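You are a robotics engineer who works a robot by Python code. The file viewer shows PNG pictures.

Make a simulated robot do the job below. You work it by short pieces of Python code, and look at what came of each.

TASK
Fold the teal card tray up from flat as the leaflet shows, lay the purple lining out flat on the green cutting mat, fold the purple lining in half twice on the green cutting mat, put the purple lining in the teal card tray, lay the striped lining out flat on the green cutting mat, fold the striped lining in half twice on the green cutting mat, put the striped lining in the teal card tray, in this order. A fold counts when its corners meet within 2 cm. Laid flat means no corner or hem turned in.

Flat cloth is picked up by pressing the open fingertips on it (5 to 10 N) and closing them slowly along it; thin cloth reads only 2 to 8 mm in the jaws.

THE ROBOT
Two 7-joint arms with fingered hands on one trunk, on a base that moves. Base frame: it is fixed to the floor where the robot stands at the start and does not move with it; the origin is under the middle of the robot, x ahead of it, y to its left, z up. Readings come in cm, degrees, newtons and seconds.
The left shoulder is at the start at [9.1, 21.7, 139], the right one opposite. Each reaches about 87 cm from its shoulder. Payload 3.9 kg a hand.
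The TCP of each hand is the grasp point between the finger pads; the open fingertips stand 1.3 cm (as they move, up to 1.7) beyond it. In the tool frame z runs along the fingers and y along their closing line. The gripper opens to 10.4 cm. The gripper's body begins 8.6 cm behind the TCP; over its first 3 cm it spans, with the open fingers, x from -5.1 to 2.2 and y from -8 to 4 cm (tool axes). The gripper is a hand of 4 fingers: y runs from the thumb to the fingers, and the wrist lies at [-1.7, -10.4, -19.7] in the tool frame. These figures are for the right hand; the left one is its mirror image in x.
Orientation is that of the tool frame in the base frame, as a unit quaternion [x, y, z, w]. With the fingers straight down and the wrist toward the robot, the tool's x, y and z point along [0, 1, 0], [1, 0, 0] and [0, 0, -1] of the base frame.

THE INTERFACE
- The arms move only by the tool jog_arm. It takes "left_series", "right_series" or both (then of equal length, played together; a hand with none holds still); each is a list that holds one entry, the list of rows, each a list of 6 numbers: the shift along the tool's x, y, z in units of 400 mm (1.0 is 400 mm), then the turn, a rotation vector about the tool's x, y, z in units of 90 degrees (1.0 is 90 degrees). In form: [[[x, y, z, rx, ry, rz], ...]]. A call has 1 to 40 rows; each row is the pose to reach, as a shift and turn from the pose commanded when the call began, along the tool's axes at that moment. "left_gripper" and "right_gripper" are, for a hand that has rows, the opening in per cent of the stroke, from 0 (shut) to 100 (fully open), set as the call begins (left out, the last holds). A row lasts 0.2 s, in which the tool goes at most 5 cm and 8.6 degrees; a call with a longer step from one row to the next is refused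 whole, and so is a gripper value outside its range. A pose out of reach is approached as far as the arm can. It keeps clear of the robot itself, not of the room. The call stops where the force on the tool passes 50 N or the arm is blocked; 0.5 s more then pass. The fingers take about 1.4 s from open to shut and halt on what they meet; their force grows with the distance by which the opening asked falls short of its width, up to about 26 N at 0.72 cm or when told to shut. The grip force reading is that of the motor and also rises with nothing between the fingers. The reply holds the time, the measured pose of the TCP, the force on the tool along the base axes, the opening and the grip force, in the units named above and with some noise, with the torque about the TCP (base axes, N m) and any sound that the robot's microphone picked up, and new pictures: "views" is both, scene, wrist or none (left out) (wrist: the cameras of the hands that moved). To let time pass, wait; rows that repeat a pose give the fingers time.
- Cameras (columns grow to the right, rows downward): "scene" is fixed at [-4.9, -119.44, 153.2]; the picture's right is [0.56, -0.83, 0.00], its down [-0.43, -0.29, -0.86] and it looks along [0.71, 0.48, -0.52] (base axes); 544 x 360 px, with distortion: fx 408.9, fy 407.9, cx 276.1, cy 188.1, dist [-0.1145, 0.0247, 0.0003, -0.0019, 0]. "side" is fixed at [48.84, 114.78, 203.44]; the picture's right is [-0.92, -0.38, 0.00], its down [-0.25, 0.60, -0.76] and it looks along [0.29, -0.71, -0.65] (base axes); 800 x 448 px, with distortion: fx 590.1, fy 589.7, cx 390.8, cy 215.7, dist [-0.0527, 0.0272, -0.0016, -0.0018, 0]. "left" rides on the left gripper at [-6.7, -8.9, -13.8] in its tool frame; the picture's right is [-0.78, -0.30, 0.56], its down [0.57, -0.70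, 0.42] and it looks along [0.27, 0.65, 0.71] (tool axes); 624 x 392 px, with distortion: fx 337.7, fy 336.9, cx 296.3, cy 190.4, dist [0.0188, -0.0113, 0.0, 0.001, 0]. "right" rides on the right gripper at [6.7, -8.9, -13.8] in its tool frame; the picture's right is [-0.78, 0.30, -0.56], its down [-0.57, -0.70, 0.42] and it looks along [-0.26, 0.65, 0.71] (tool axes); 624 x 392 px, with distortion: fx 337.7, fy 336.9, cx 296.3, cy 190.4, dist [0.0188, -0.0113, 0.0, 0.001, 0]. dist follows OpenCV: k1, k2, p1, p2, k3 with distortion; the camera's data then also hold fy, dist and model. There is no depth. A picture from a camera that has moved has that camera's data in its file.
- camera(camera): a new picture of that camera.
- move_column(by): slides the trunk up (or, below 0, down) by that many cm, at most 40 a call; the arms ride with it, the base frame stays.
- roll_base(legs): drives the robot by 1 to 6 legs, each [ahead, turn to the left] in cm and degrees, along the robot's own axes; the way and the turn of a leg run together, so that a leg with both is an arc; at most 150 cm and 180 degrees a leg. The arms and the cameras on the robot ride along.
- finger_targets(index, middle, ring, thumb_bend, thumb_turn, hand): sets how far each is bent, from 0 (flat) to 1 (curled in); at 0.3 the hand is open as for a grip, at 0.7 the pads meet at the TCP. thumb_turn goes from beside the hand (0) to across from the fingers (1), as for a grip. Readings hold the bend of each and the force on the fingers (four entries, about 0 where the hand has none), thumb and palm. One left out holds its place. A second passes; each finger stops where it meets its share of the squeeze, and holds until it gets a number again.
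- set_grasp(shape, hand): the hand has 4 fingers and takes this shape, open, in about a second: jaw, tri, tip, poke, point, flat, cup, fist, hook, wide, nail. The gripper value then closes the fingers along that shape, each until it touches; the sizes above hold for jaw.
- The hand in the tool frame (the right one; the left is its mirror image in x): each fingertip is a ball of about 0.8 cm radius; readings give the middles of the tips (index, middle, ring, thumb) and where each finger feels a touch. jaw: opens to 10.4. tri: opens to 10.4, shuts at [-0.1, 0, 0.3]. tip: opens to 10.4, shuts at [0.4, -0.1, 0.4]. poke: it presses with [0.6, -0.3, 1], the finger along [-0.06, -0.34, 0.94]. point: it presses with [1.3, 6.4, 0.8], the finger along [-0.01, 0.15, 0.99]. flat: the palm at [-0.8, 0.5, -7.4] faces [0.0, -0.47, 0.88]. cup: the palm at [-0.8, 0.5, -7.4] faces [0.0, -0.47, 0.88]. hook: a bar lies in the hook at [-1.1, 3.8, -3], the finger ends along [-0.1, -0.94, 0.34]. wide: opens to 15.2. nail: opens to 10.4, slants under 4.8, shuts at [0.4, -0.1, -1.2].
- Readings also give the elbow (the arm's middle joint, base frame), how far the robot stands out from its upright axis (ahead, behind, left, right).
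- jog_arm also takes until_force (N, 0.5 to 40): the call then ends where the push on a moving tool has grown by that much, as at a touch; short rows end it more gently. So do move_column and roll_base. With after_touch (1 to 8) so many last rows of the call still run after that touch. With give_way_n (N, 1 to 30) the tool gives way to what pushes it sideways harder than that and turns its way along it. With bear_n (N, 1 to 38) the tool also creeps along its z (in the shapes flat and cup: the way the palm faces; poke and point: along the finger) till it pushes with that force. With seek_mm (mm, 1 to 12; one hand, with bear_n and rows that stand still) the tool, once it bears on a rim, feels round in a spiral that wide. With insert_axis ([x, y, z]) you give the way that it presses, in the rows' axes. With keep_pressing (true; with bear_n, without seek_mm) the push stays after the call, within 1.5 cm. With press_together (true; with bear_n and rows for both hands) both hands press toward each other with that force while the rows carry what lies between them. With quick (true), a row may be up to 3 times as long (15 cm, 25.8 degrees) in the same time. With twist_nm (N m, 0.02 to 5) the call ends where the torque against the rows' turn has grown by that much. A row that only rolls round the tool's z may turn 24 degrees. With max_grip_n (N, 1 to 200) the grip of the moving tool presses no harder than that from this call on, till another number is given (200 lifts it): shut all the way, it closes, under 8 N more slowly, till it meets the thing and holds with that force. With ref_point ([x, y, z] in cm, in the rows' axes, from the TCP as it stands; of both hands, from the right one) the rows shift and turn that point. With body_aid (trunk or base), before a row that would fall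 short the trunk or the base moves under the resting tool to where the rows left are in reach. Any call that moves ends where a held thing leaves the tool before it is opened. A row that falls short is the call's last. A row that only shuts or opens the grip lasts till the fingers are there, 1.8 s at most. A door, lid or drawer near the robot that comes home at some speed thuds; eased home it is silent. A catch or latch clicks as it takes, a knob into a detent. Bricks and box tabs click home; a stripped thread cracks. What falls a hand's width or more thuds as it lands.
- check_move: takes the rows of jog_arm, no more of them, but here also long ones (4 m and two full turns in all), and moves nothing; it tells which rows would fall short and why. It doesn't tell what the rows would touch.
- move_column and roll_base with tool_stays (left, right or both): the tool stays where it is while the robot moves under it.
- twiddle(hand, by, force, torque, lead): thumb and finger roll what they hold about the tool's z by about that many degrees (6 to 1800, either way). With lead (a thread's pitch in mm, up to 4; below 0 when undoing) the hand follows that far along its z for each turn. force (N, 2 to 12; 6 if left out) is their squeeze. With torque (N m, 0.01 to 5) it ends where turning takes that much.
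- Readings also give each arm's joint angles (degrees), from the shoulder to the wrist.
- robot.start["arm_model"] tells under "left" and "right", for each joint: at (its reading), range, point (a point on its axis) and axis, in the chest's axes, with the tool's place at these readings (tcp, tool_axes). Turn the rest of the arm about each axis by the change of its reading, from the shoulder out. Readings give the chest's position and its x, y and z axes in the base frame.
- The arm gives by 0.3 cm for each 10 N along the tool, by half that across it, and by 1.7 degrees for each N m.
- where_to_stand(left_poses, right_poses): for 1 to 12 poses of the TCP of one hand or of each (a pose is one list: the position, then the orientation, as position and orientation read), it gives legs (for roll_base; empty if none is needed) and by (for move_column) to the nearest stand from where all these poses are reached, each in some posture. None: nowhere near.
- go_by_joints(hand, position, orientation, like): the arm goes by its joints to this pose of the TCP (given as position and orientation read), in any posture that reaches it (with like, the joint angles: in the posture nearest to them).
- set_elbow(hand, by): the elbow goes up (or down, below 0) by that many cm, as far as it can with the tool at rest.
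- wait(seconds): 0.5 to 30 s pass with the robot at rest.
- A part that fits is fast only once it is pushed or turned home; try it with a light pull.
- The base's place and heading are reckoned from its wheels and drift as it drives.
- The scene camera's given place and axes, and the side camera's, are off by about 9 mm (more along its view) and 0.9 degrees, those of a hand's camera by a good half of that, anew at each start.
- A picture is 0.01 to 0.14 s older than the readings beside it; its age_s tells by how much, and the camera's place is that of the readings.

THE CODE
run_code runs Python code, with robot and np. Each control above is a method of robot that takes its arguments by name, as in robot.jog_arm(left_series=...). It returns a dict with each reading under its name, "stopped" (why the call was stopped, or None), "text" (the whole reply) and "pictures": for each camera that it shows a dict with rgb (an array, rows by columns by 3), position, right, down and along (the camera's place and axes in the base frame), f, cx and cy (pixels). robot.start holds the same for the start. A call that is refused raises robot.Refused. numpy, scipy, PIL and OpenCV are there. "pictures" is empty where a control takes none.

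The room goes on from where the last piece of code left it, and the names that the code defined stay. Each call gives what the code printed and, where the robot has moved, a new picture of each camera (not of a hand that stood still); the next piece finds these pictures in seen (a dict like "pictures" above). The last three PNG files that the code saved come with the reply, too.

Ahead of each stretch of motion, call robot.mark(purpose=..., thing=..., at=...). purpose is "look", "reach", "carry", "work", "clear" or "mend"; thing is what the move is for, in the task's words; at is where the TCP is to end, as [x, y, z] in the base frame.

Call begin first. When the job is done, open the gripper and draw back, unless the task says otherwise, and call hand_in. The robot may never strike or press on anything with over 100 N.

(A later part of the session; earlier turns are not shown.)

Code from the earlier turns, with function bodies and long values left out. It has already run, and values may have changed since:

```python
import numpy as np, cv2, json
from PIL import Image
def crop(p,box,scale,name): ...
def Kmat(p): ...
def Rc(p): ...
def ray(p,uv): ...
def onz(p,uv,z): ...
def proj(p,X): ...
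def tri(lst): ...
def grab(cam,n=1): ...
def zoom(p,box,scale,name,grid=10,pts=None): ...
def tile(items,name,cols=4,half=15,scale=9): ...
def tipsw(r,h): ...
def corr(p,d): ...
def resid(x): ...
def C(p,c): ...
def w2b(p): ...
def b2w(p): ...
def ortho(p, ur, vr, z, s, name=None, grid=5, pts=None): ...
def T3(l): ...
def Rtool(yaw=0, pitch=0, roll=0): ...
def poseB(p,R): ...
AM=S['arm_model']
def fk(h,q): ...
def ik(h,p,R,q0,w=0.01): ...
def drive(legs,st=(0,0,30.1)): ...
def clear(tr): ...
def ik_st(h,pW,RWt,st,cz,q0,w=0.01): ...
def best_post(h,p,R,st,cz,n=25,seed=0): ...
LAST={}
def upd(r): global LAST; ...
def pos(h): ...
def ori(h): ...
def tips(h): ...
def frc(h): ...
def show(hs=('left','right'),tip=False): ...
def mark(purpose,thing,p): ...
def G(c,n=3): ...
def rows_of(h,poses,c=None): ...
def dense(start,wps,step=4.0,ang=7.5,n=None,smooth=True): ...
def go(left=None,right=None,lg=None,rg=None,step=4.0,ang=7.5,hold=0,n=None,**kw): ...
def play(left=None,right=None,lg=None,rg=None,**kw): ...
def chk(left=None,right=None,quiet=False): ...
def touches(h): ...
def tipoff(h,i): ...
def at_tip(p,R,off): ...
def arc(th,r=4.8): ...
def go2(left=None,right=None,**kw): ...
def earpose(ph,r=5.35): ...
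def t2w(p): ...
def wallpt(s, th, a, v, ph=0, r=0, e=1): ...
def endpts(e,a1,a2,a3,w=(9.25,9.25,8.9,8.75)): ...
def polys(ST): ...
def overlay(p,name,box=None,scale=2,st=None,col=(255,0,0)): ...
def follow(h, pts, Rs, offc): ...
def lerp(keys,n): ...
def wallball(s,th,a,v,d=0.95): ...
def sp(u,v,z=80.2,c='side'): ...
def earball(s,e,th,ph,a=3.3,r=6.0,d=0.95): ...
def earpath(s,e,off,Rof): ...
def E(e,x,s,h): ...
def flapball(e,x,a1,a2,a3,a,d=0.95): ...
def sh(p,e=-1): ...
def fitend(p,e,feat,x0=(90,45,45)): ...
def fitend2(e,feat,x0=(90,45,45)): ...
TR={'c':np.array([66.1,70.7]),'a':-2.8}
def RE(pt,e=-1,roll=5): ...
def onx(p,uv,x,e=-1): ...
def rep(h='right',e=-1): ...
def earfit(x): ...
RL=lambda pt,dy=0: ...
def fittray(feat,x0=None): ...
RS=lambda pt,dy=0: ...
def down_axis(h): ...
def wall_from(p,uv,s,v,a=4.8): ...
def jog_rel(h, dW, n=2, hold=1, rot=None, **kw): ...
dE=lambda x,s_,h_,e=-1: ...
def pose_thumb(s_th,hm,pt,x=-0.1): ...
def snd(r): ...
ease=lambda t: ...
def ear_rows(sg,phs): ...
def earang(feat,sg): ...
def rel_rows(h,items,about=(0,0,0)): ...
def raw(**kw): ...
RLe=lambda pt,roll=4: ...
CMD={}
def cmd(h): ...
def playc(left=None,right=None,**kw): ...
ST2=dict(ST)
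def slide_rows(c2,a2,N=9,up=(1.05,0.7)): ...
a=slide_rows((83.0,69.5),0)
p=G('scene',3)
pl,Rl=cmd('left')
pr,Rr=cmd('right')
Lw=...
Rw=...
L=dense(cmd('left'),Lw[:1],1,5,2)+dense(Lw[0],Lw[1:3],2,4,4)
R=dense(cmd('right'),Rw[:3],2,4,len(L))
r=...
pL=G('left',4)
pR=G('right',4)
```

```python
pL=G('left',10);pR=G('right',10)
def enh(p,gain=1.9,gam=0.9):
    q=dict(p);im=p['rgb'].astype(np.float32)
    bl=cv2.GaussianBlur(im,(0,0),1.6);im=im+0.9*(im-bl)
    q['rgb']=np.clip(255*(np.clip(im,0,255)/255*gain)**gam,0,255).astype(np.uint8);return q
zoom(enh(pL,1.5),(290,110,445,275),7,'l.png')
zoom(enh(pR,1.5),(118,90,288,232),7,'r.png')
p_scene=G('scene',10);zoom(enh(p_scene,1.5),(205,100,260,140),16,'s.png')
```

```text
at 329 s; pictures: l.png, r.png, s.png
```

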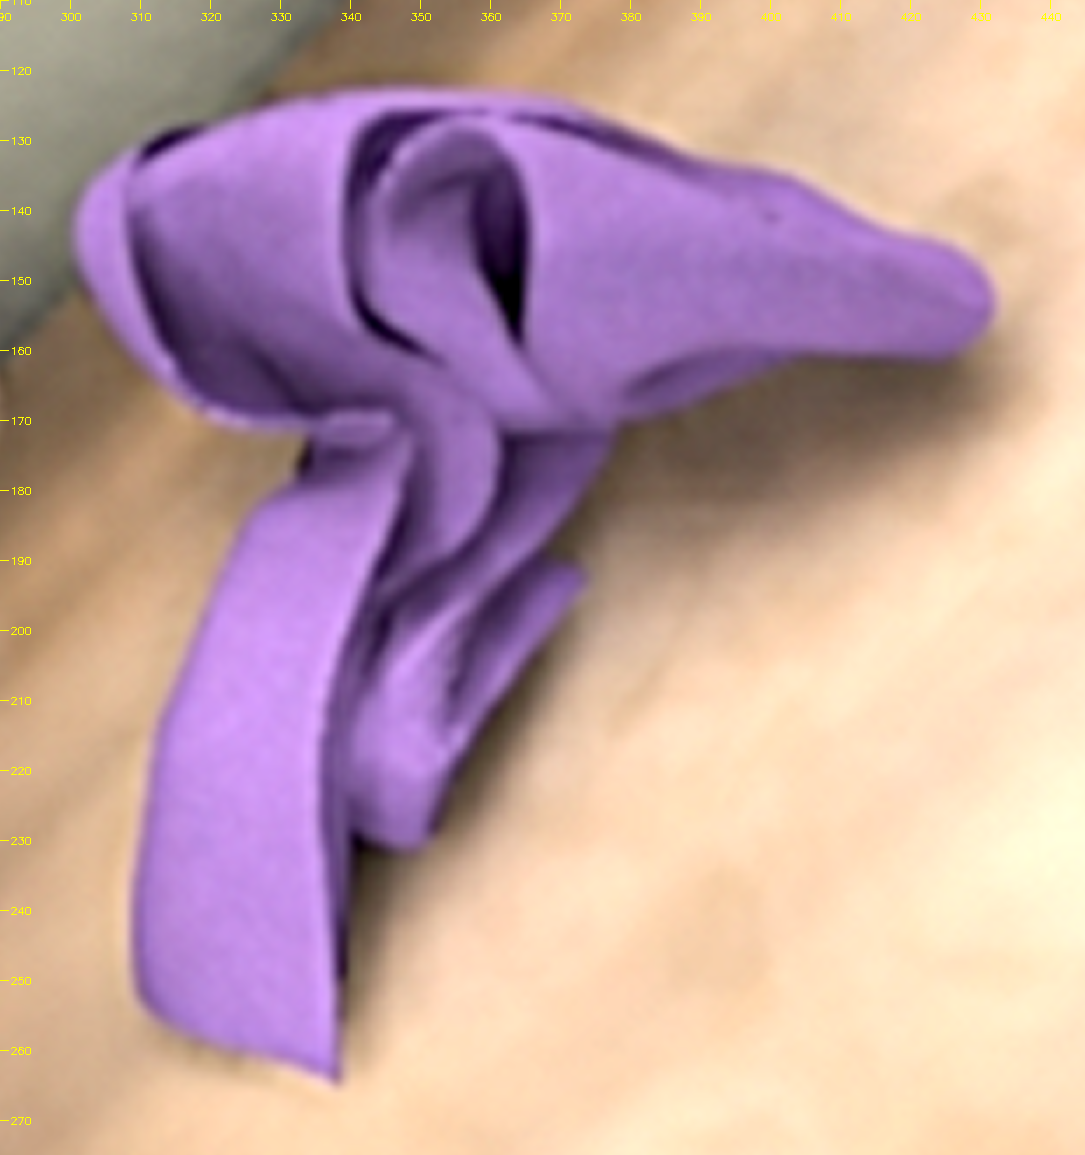

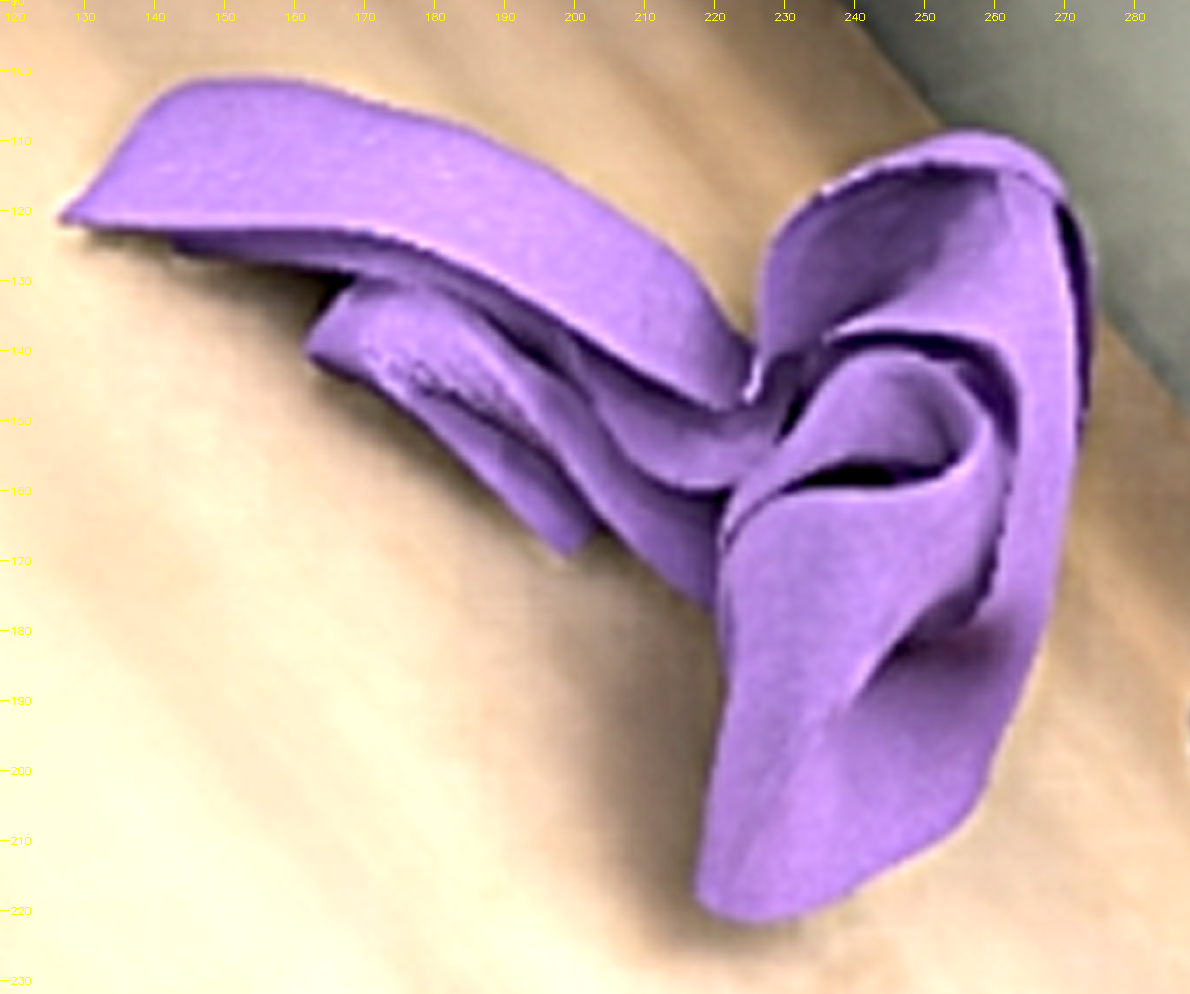

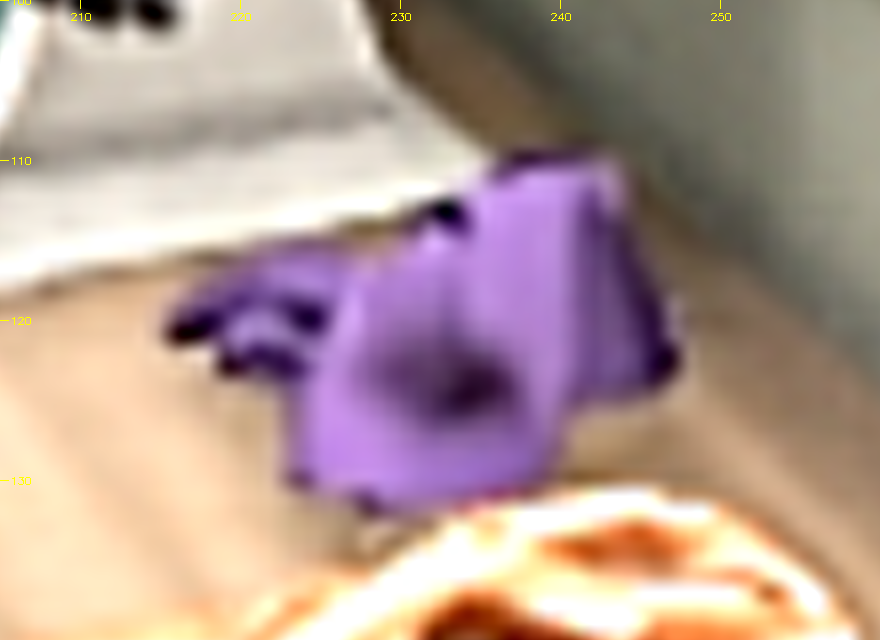

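```python
def T(*a):
    r=tri(list(a));
    return np.round(b2w(r[0]),1),np.round(r[1],2)
for nm,a_,b_ in [('A',(338.5,264.8),(126.5,121.5)),('A2',(310,251),(143,102)),('B',(373.5,192),(199.5,170)),('B2',(350.5,230.5),(161.5,140)),('mid',(348,170),(224.5,147)),('nose',(431,155),(220,220)),('tip',(358,127),(249,140))]:
    try: print(nm,T((pL,a_),(pR,b_)))
    except Exception as ex: print(nm,tri([(pL,a_),(pR,b_)]))
ortho(enh(pL,1.4),(98,124),(50,80),81.0,36,'l.png',grid=2)
ortho(enh(pR,1.4),(98,124),(50,80),81.0,36,'r.png',grid=2)
print(b2w(onz(pR,(52.5,84),80)),b2w(onz(pR,(194,63),80)))
```

```text
A (array([106.2,  70.4,  79.3]), array([[ 0.6,  0.6],
       [ 0.7, -0.4]]))
A2 (array([109.1,  71.7,  80.4]), array([[ 2.4,  2.1],
       [ 2.4, -2. ]]))
B (array([109.8,  61.7,  79.2]), array([[ 0.6,  0.5],
       [ 0.6, -0.5]]))
B2 (array([108. ,  66.8,  79.6]), array([[ 0.6,  0.5],
       [ 0.6, -0.5]]))
mid (array([112.4,  61.9,  82.3]), array([[ 0.2,  0.2],
       [ 0.2, -0.2]]))
nose (array([106.4,  55.1,  80.9]), array([[ 1. ,  0.8],
       [ 0.9, -0.8]]))
tip (array([108.6,  59. ,  89.2]), array([[-0.5, -0.5],
       [-0.5,  0.4]]))
[[101.63664577  76.09332047  80.        ]] [[120.56306251  76.01935832  80.        ]]
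at 329 s; pictures: l.png, r.png
```

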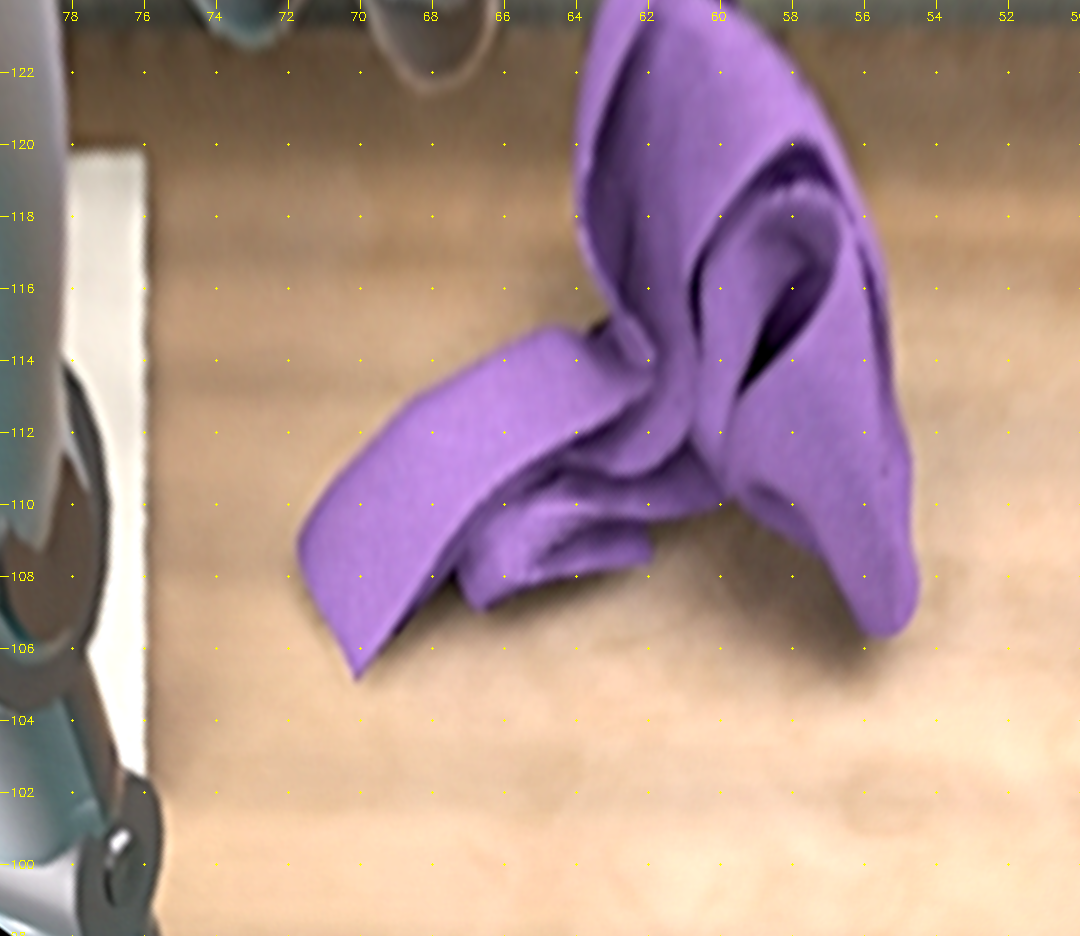

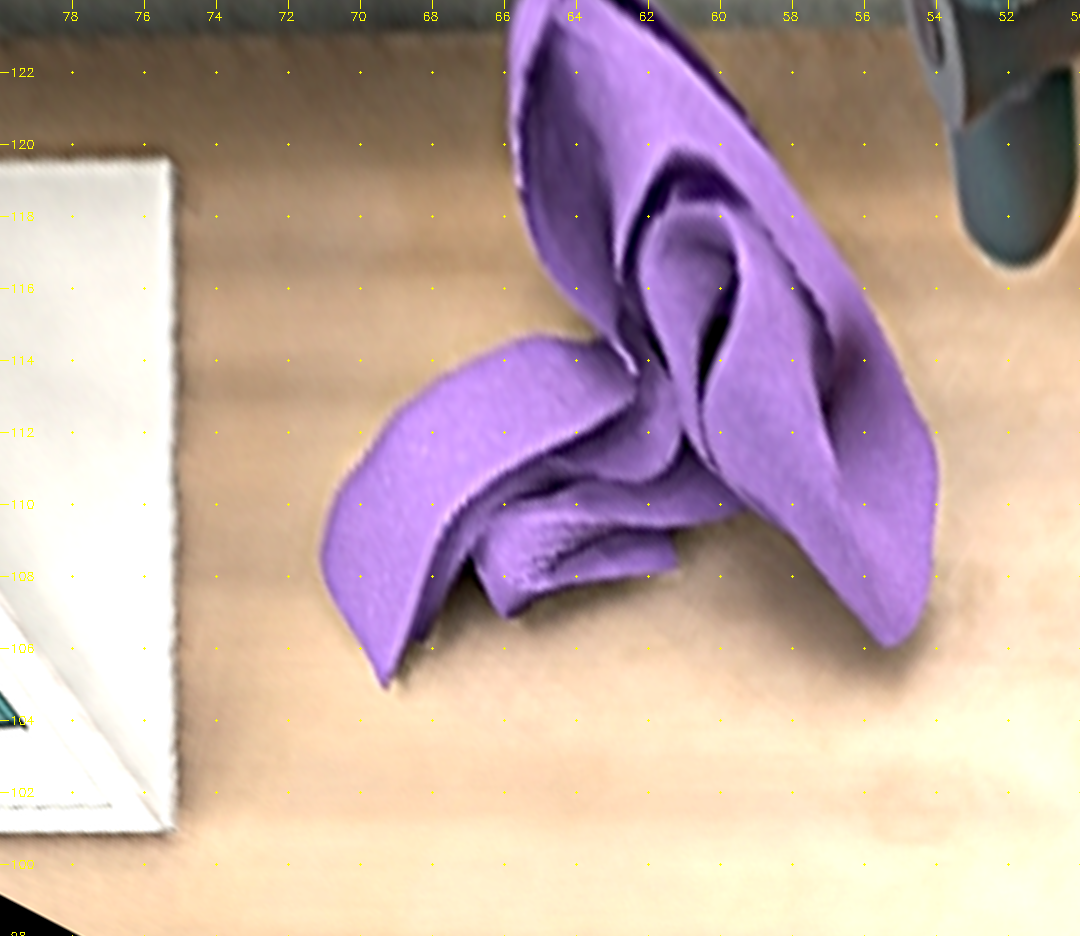

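```python
print(AM['left']['range'],AM['right']['range'])
def stand():
    xy=LAST['robot x, y, heading'];c=b2w(np.array(LAST['chest position'],float)).ravel()
    return (c[0],c[1],xy[2]+30.1),c[2]
st,cz=stand();print(st,cz)
print(Rtool(0,0,6).apply([0,0,-1]))
for cz_ in (126,122,118,114):
    for pt in (0,):
        q,e,el=ik_st('left',[106.8,69.7,81.5],Rtool(-15,pt,4),st,cz_,LAST['left_joint angles'])
        q2,e2,el2=ik_st('right',pos('right'),ori('right'),st,cz_,LAST['right_joint angles'])
        print(cz_,pt,np.round(q),round(e,2),np.round(el),'|',np.round(q2),round(e2,2),np.round(el2))
```

```text
[[-66.0, 170.0], [-23.0, 147.0], [-147.0, 147.0], [2.0, 144.0], [-164.0, 164.0], [-115.0, 115.0], [-172.0, 172.0]] [[-66.0, 170.0], [-23.0, 147.0], [-147.0, 147.0], [2.0, 144.0], [-164.0, 164.0], [-115.0, 115.0], [-172.0, 172.0]]
(np.float64(33.58274965838658), np.float64(50.47915139324486), 9.700000000000003) 134.1
[ 0.         -0.10452846  0.9945219 ]
126 0 [ 57.   7. -45.  30.  38. -37.   7.] 0.15 [ 63.  75. 112.] | [ 27.  33. -33. 109.  21. -74.  36.] 0.0 [ 62.  19. 105.]
122 0 [ 54.  11. -41.  43.  33. -46.   9.] 0.06 [ 62.  77. 107.] | [ 30.  34. -31. 112.  24. -79.  36.] 0.01 [ 64.  20. 102.]
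118 0 [ 53.  13. -39.  52.  32. -53.  11.] 0.04 [ 62.  79. 103.] | [ 34.  34. -29. 114.  27. -84.  36.] 0.01 [ 65.  20. 100.]
114 0 [ 54.  16. -37.  57.  33. -58.  11.] 0.03 [ 62.  80. 100.] | [ 38.  34. -26. 114.  31. -89.  36.] 0.01 [67. 21. 97.]
at 329 s; pictures: none, as the robot has not moved
```

```python
RA=Rtool(-15,0,4);PA=np.array([106.8,69.7,81.5])
mark('reach','purple lining',PA)
r=go2(left=[([106.3,69.3,100.5],RA)],lg=50,step=3)
r=upd(robot.move_column(by=-14,tool_stays='right'));print(r['stopped'],pos('left'),pos('right'),stand())
pL=G('left',4);pR=G('right',4)
tp=np.array(tips('left'));print(tp)
fl=tp.copy();fl[:,2]=80.2
zoom(enh(pL,1.3),(150,60,500,390),3,'l.png',20,pts=proj(pL,w2b(np.vstack([fl,[[105.7,70,80.2]]]))))
zoom(enh(pR,1.3),(60,20,300,232),5,'r.png',20,pts=proj(pR,w2b(np.vstack([fl,tp,[[105.7,70,80.2]]]))))
```

```text
> stops so far: 1, the hardest at 61 N
None [106.2304869   69.21994043  86.62      ] [96.18299463 49.08597909 98.18      ] ((np.float64(33.50890174835016), np.float64(50.58660597054733), 9.700000000000003), np.float64(120.2))
[[109.25812405  67.40548825  86.17527922]
 [109.82859434  69.44370205  86.30352948]
 [110.36856112  71.48854437  86.85276145]
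 [102.90051067  70.040936    86.32517022]]
at 333 s; pictures: scene, left, side, l.png, r.png
```

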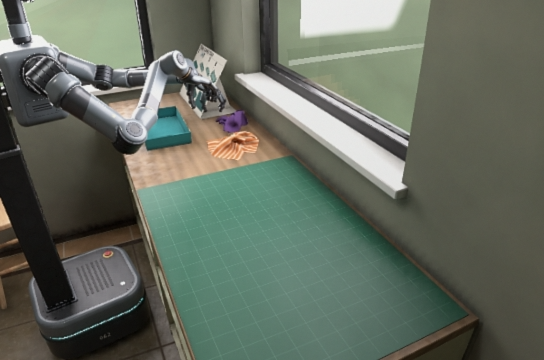

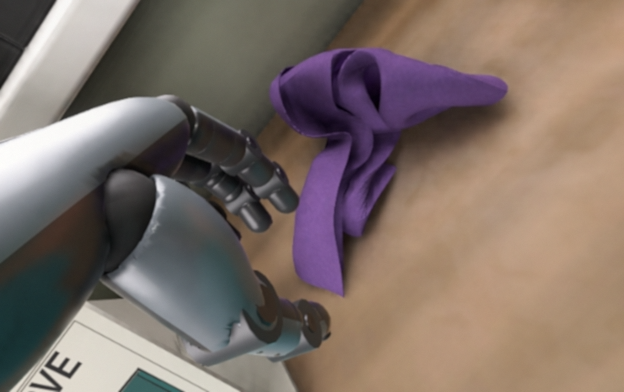

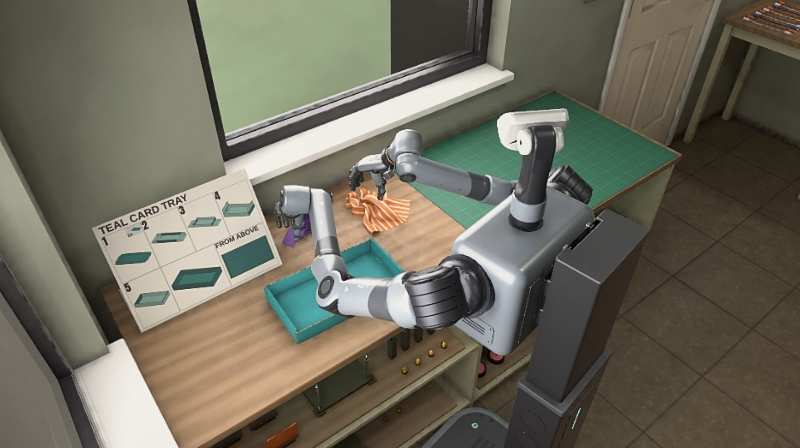

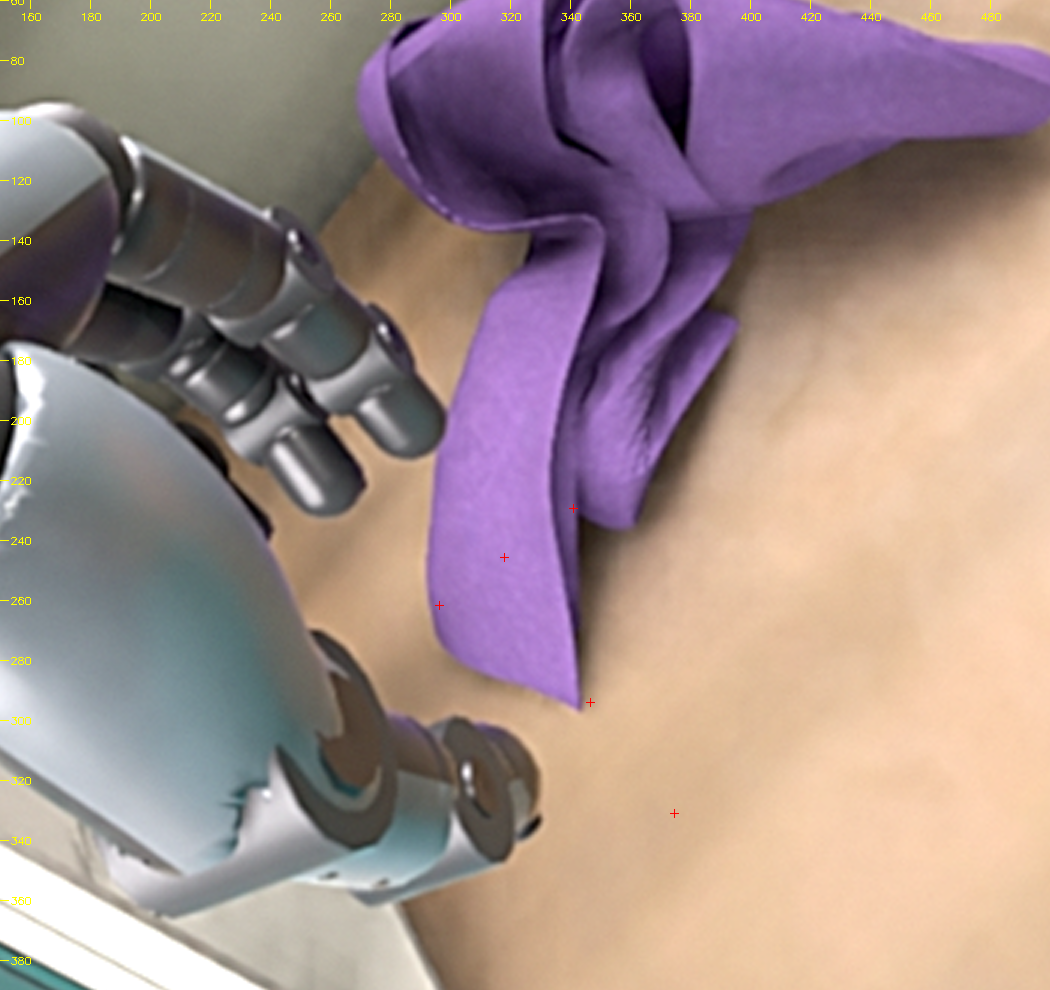

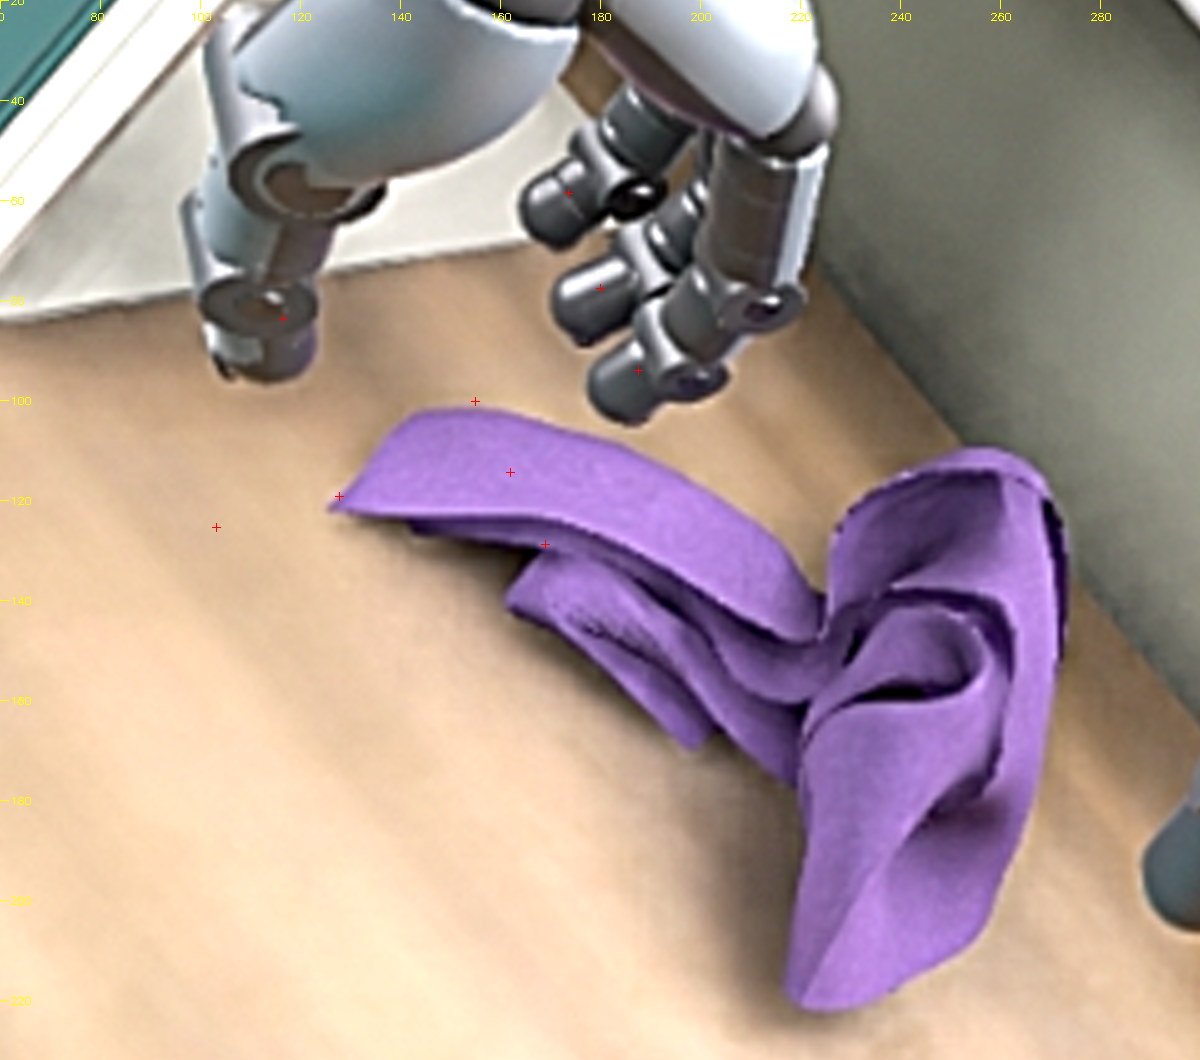

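```python
PA=np.array([106.6,70.1,81.9])
mark('reach','purple lining',PA)
r=go(left=[(PA+[0,0,2],RA),(PA,RA)],step=1.5)
print(pos('left'),frc('left'))
r=jog_rel('left',[0,0,0],n=1,hold=3,bear_n=7)
def st_(h): print(h,LAST['time_s'],LAST['stopped'],'p',np.round(pos(h),2),'F',np.round(frc(h),1),'open',LAST[h+'_opening'],'grip',LAST[h+'_grip_force'],'ff',LAST[h+'_finger forces'],'bend',LAST[h+'_bend'])
st_('left')
p1=G('right',2)
r=jog_rel('left',[0,0,0],n=1,hold=5,bear_n=7,left_gripper=0.)
st_('left');print(np.round(tips('left'),2),touches('left'))
pL=G('left',4);pR=G('right',4)
zoom(enh(p1,1.3),(60,20,300,232),4,'r0.png',20)
zoom(enh(pL,1.3),(200,60,500,340),4,'l.png',20)
zoom(enh(pR,1.3),(60,20,300,232),5,'r.png',20)
```

```text
> stops so far: 1, the hardest at 61 N
[106.44315651  70.12921027  81.8       ] [0.98803063 0.68832803 0.4       ]
  > stops so far: 1, the hardest at 61 N
left 335.8 None p [106.53  70.09  81.52] F [-0.3 -0.9  5.8] open 5.17 grip 0.1 ff [0.0, 0.0, 0.1, 0.1, 0.0, 0.0] bend [0.5, 0.5, 0.5, 0.5, 1.0]
  > stops so far: 1, the hardest at 61 N
left 339.0 None p [106.55  70.16  81.62] F [ 2.  -1.   7.9] open 0.0 grip 18.0 ff [0.0, 0.0, 0.0, 0.0, 0.0, 0.0] bend [0.67, 0.71, 0.72, 0.7, 1.0]
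[[107.17  69.34  81.13]
 [107.04  71.31  81.21]
 [107.41  72.94  81.83]
 [105.96  70.3   81.28]] None
at 341 s; pictures: scene, left, side, r0.png, l.png, r.png
```

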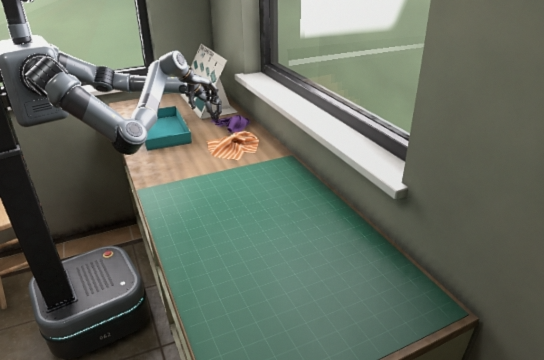

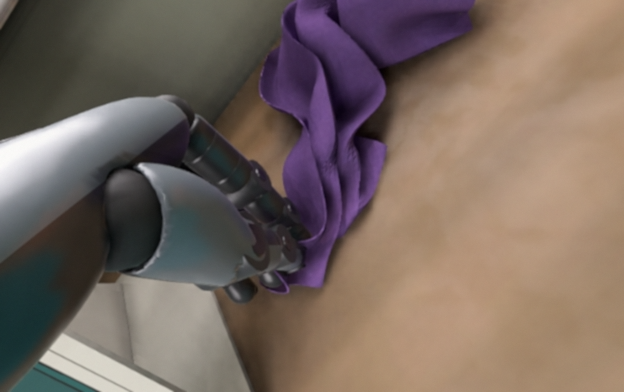

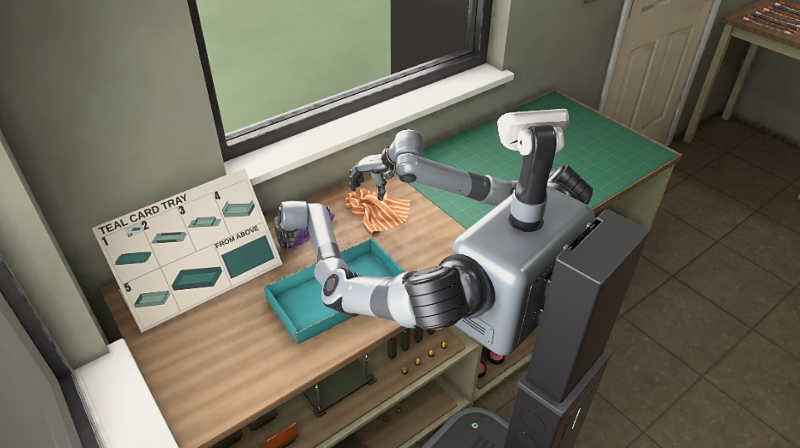

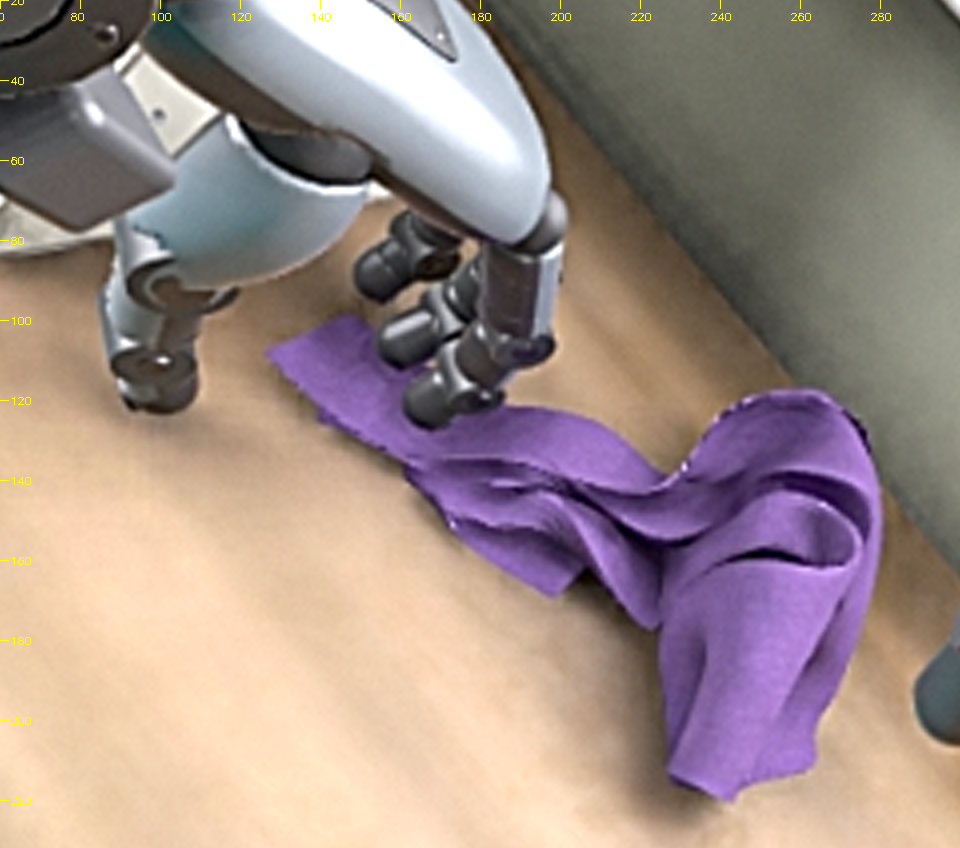

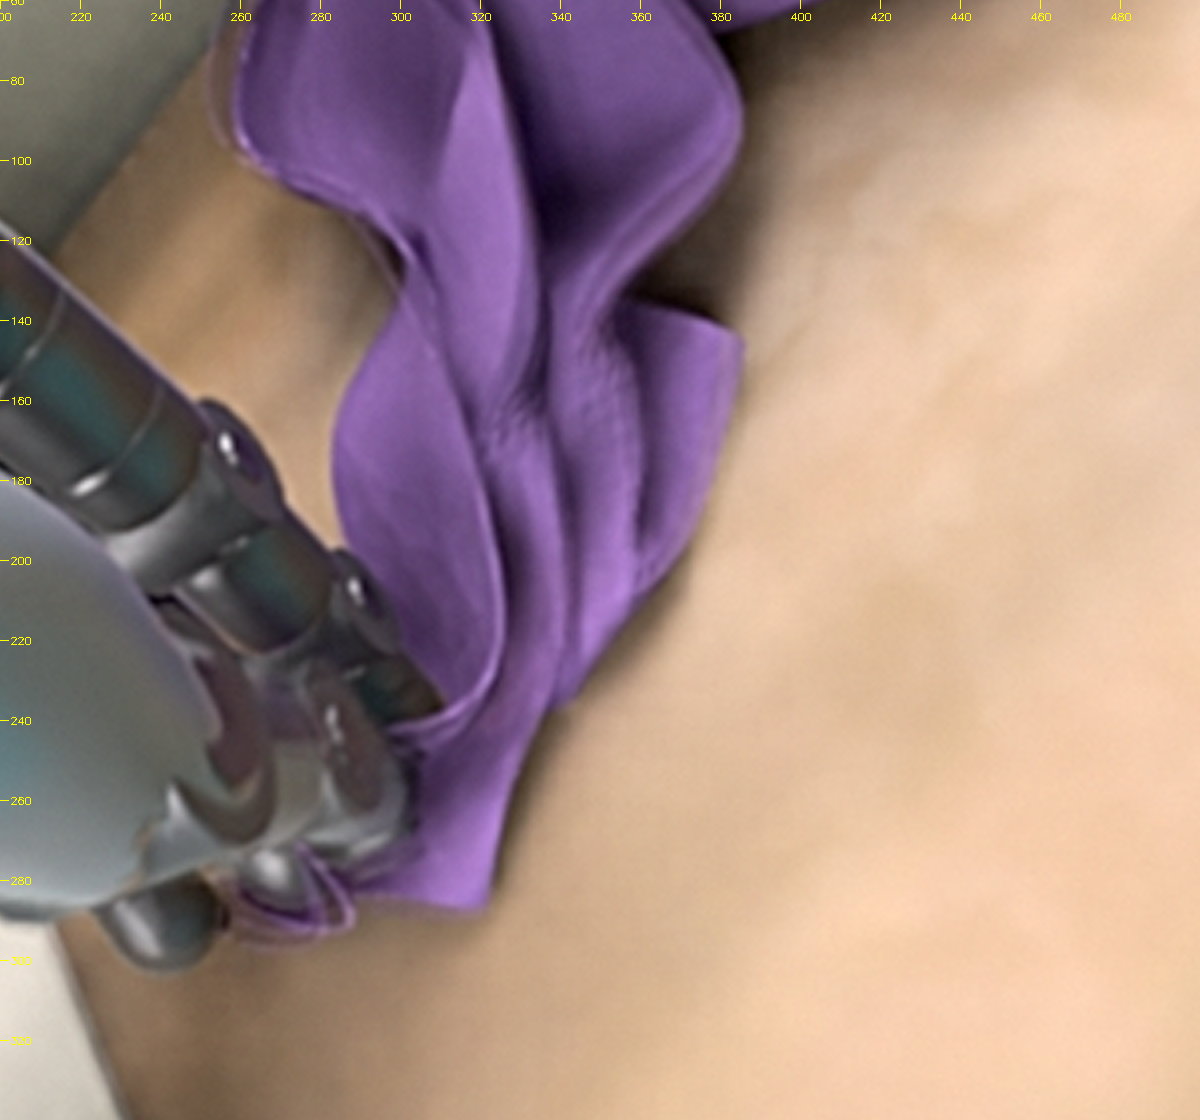

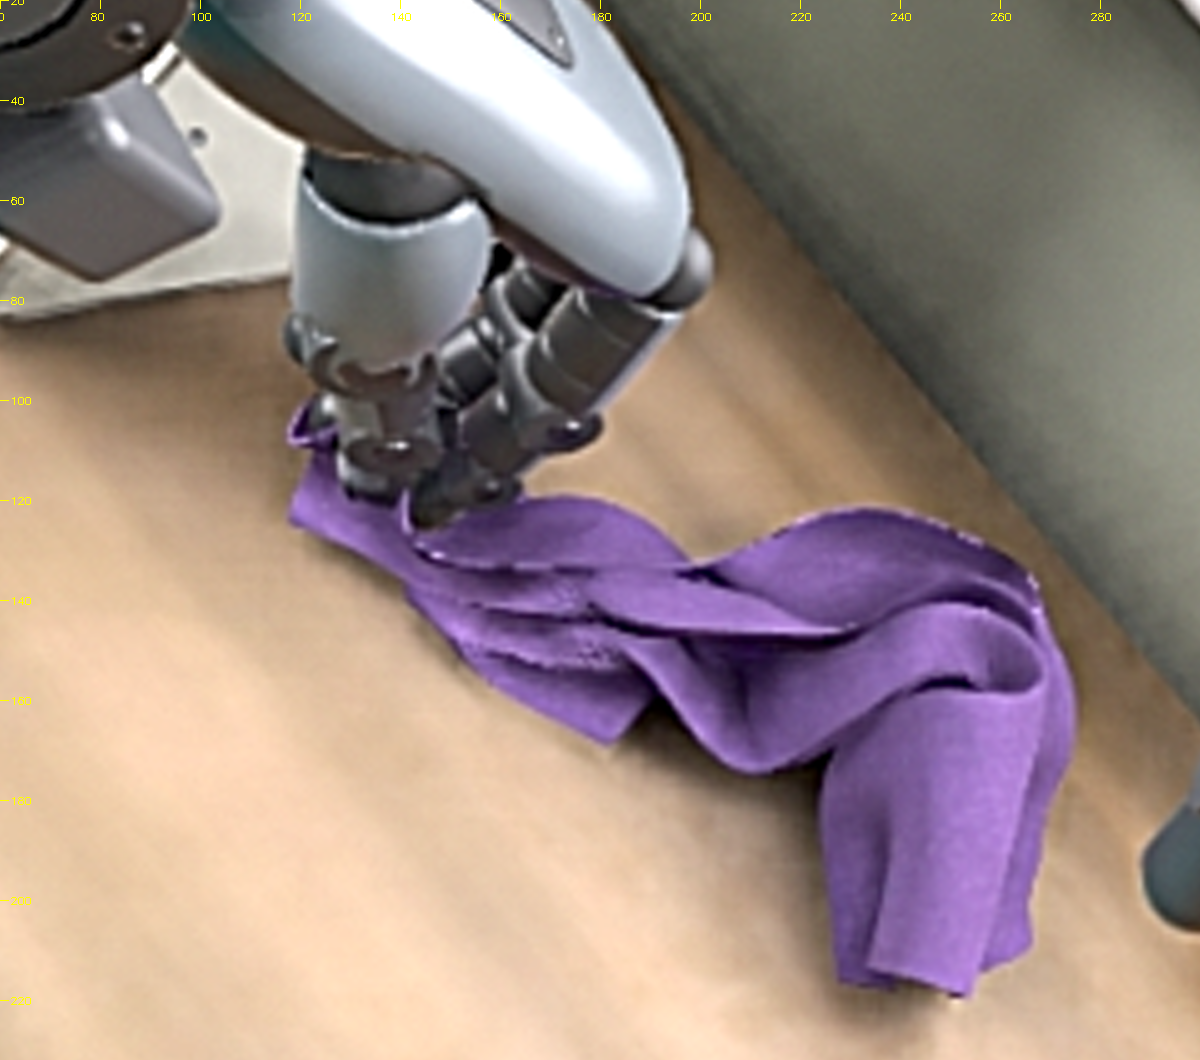

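```python
p0=pos('left')
mark('carry','purple lining',[104,68,94])
r=go(left=[(p0+[0,0,1.0],RA),(p0+[0,0,3],RA),([104,68,94],Rtool(-15,8,2))],step=1.5)
st_('left')
pL=G('left',2);pR=G('right',2)
zoom(enh(pL,1.3),(150,60,550,390),3,'l.png',20)
zoom(enh(pR,1.3),(20,0,320,260),4,'r.png',20)
```

```text
> stops so far: 1, the hardest at 61 N
left 343.5 None p [104.1   68.13  94.07] F [-0.   2.4  0.4] open 0.0 grip 26.5 ff [0.0, 0.1, 0.0, 0.1, 0.0, 0.0] bend [0.65, 0.73, 0.73, 0.7, 1.0]
at 344 s; pictures: scene, left, side, l.png, r.png
```

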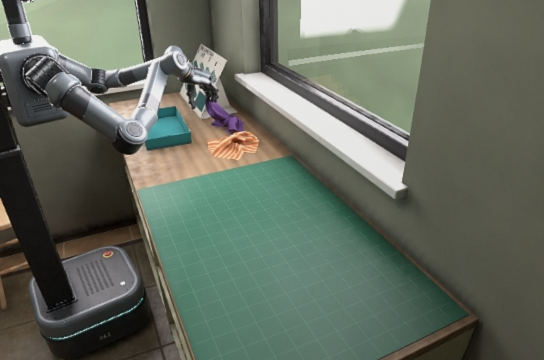

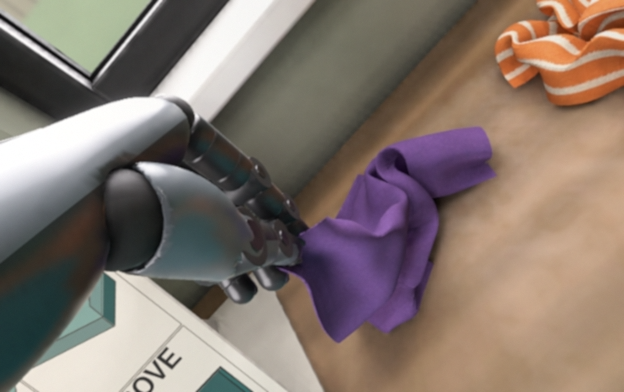

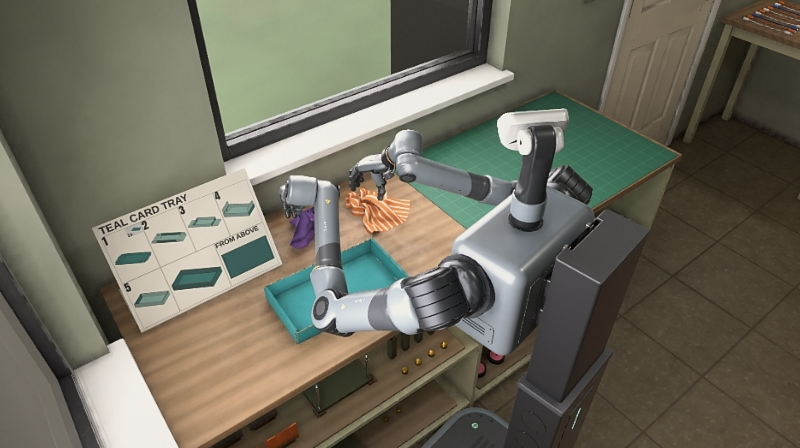

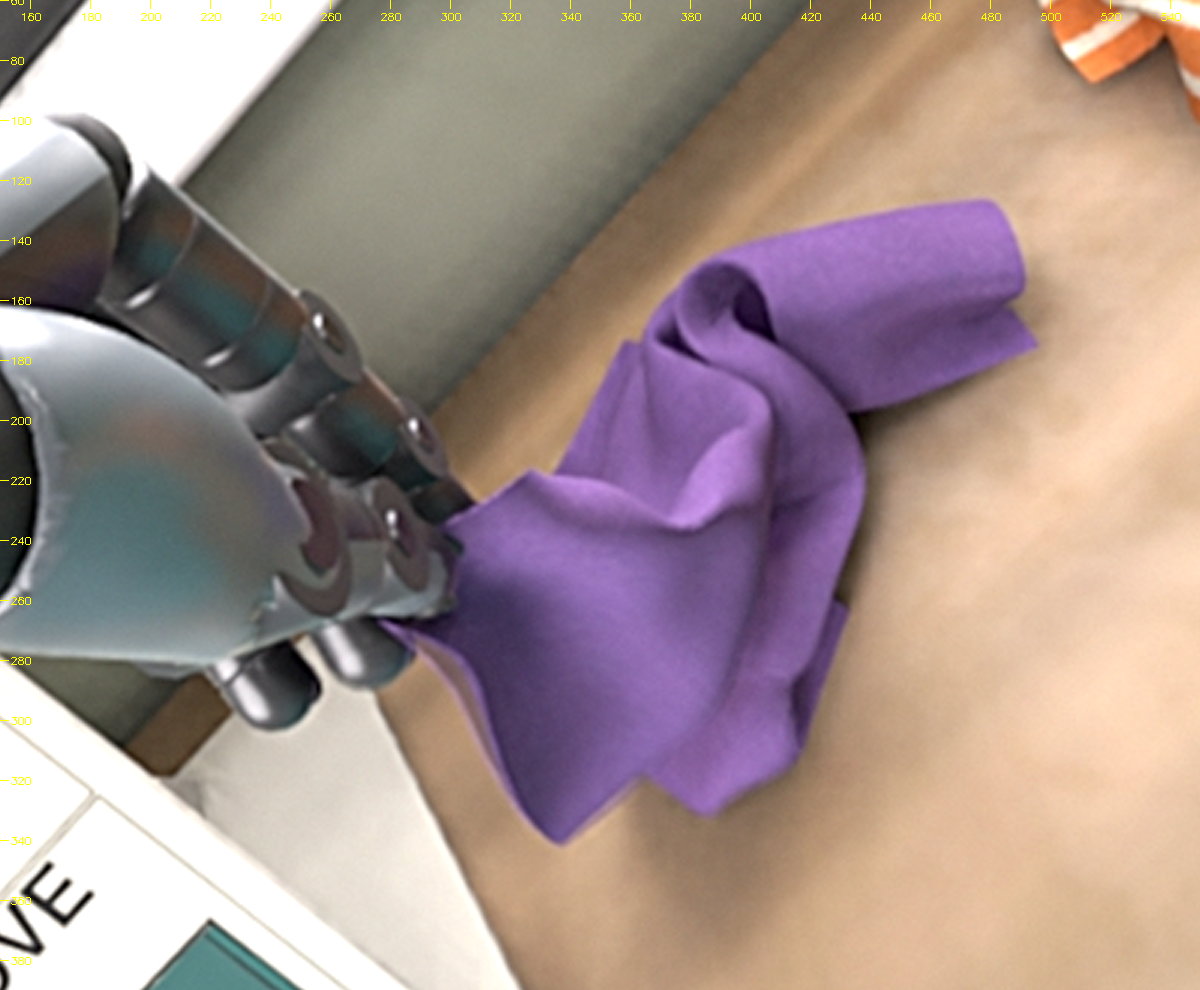

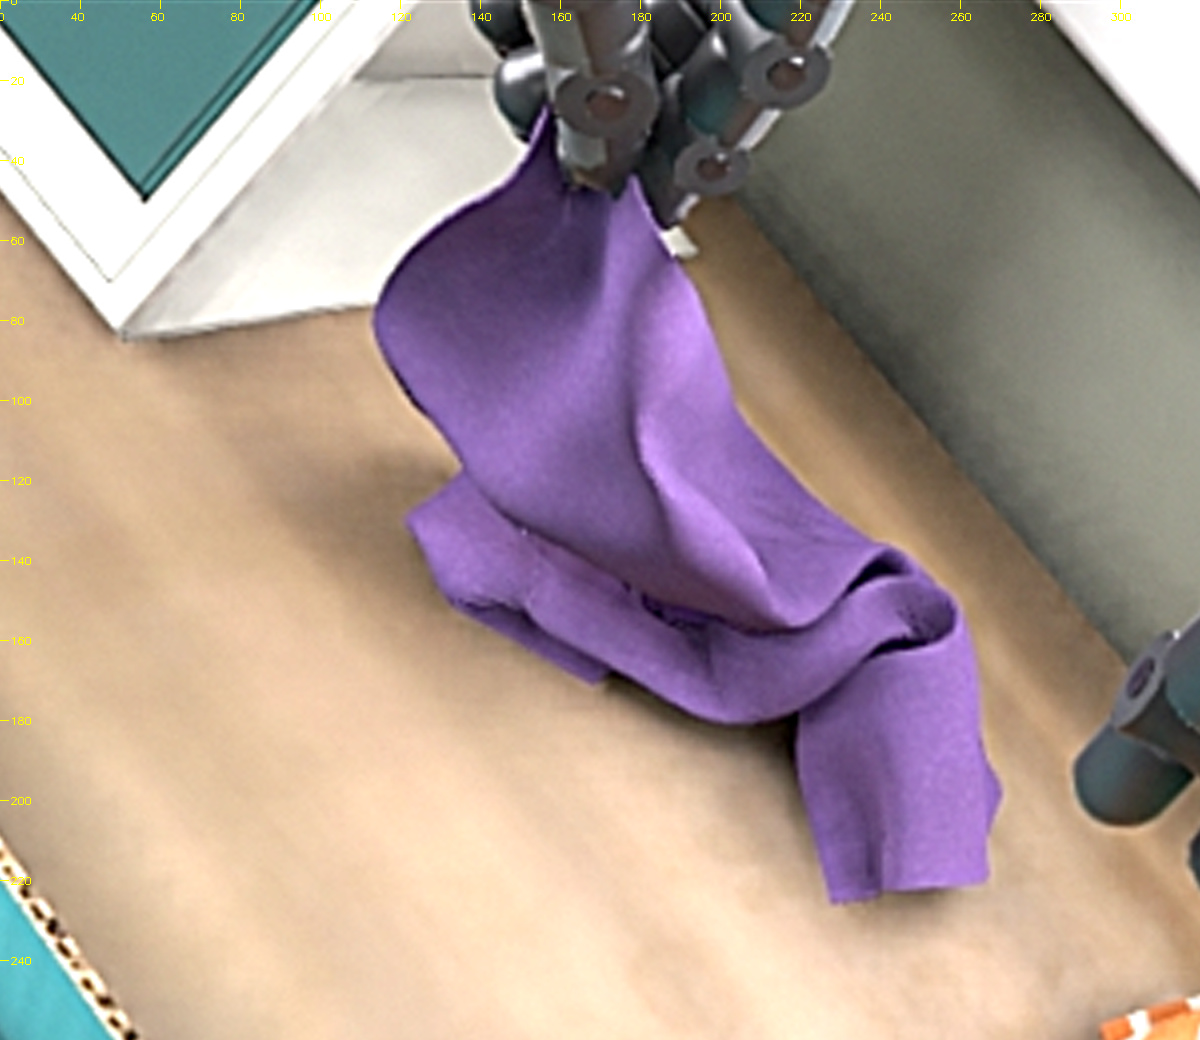

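```python
mark('carry','purple lining',[86,62,131])
r=upd(robot.move_column(by=16));print(r['stopped'],pos('left'),pos('right'))
Lw=[([99,66,119],Rtool(-15,20,0)),([86,62,131],Rtool(-10,35,0))]
Rw=[([86,42,111],Rtool(30,20,0)),([76,40,106],Rtool(45,32,0))]
r=go2(Lw,Rw,step=2.5,ang=5)
st_('left')
pR=G('right',2);p_side=G('side',3);p_scene=G('scene',3)
Image.fromarray(enh(pR,1.3)['rgb']).resize((1248,784),Image.BICUBIC).save('r.png')
```

```text
None [104.06485095  68.01079986 110.02      ] [ 96.19214584  49.01037317 113.93      ]
  > stops so far: 1, the hardest at 61 N
left 350.6 None p [ 86.26  61.96 131.13] F [-0.4  0.6 -0.4] open 0.0 grip 26.3 ff [0.1, 0.0, 0.0, 0.0, 0.0, 0.0] bend [0.65, 0.74, 0.73, 0.7, 1.0]
at 355 s; pictures: scene, right, left, side, r.png
```

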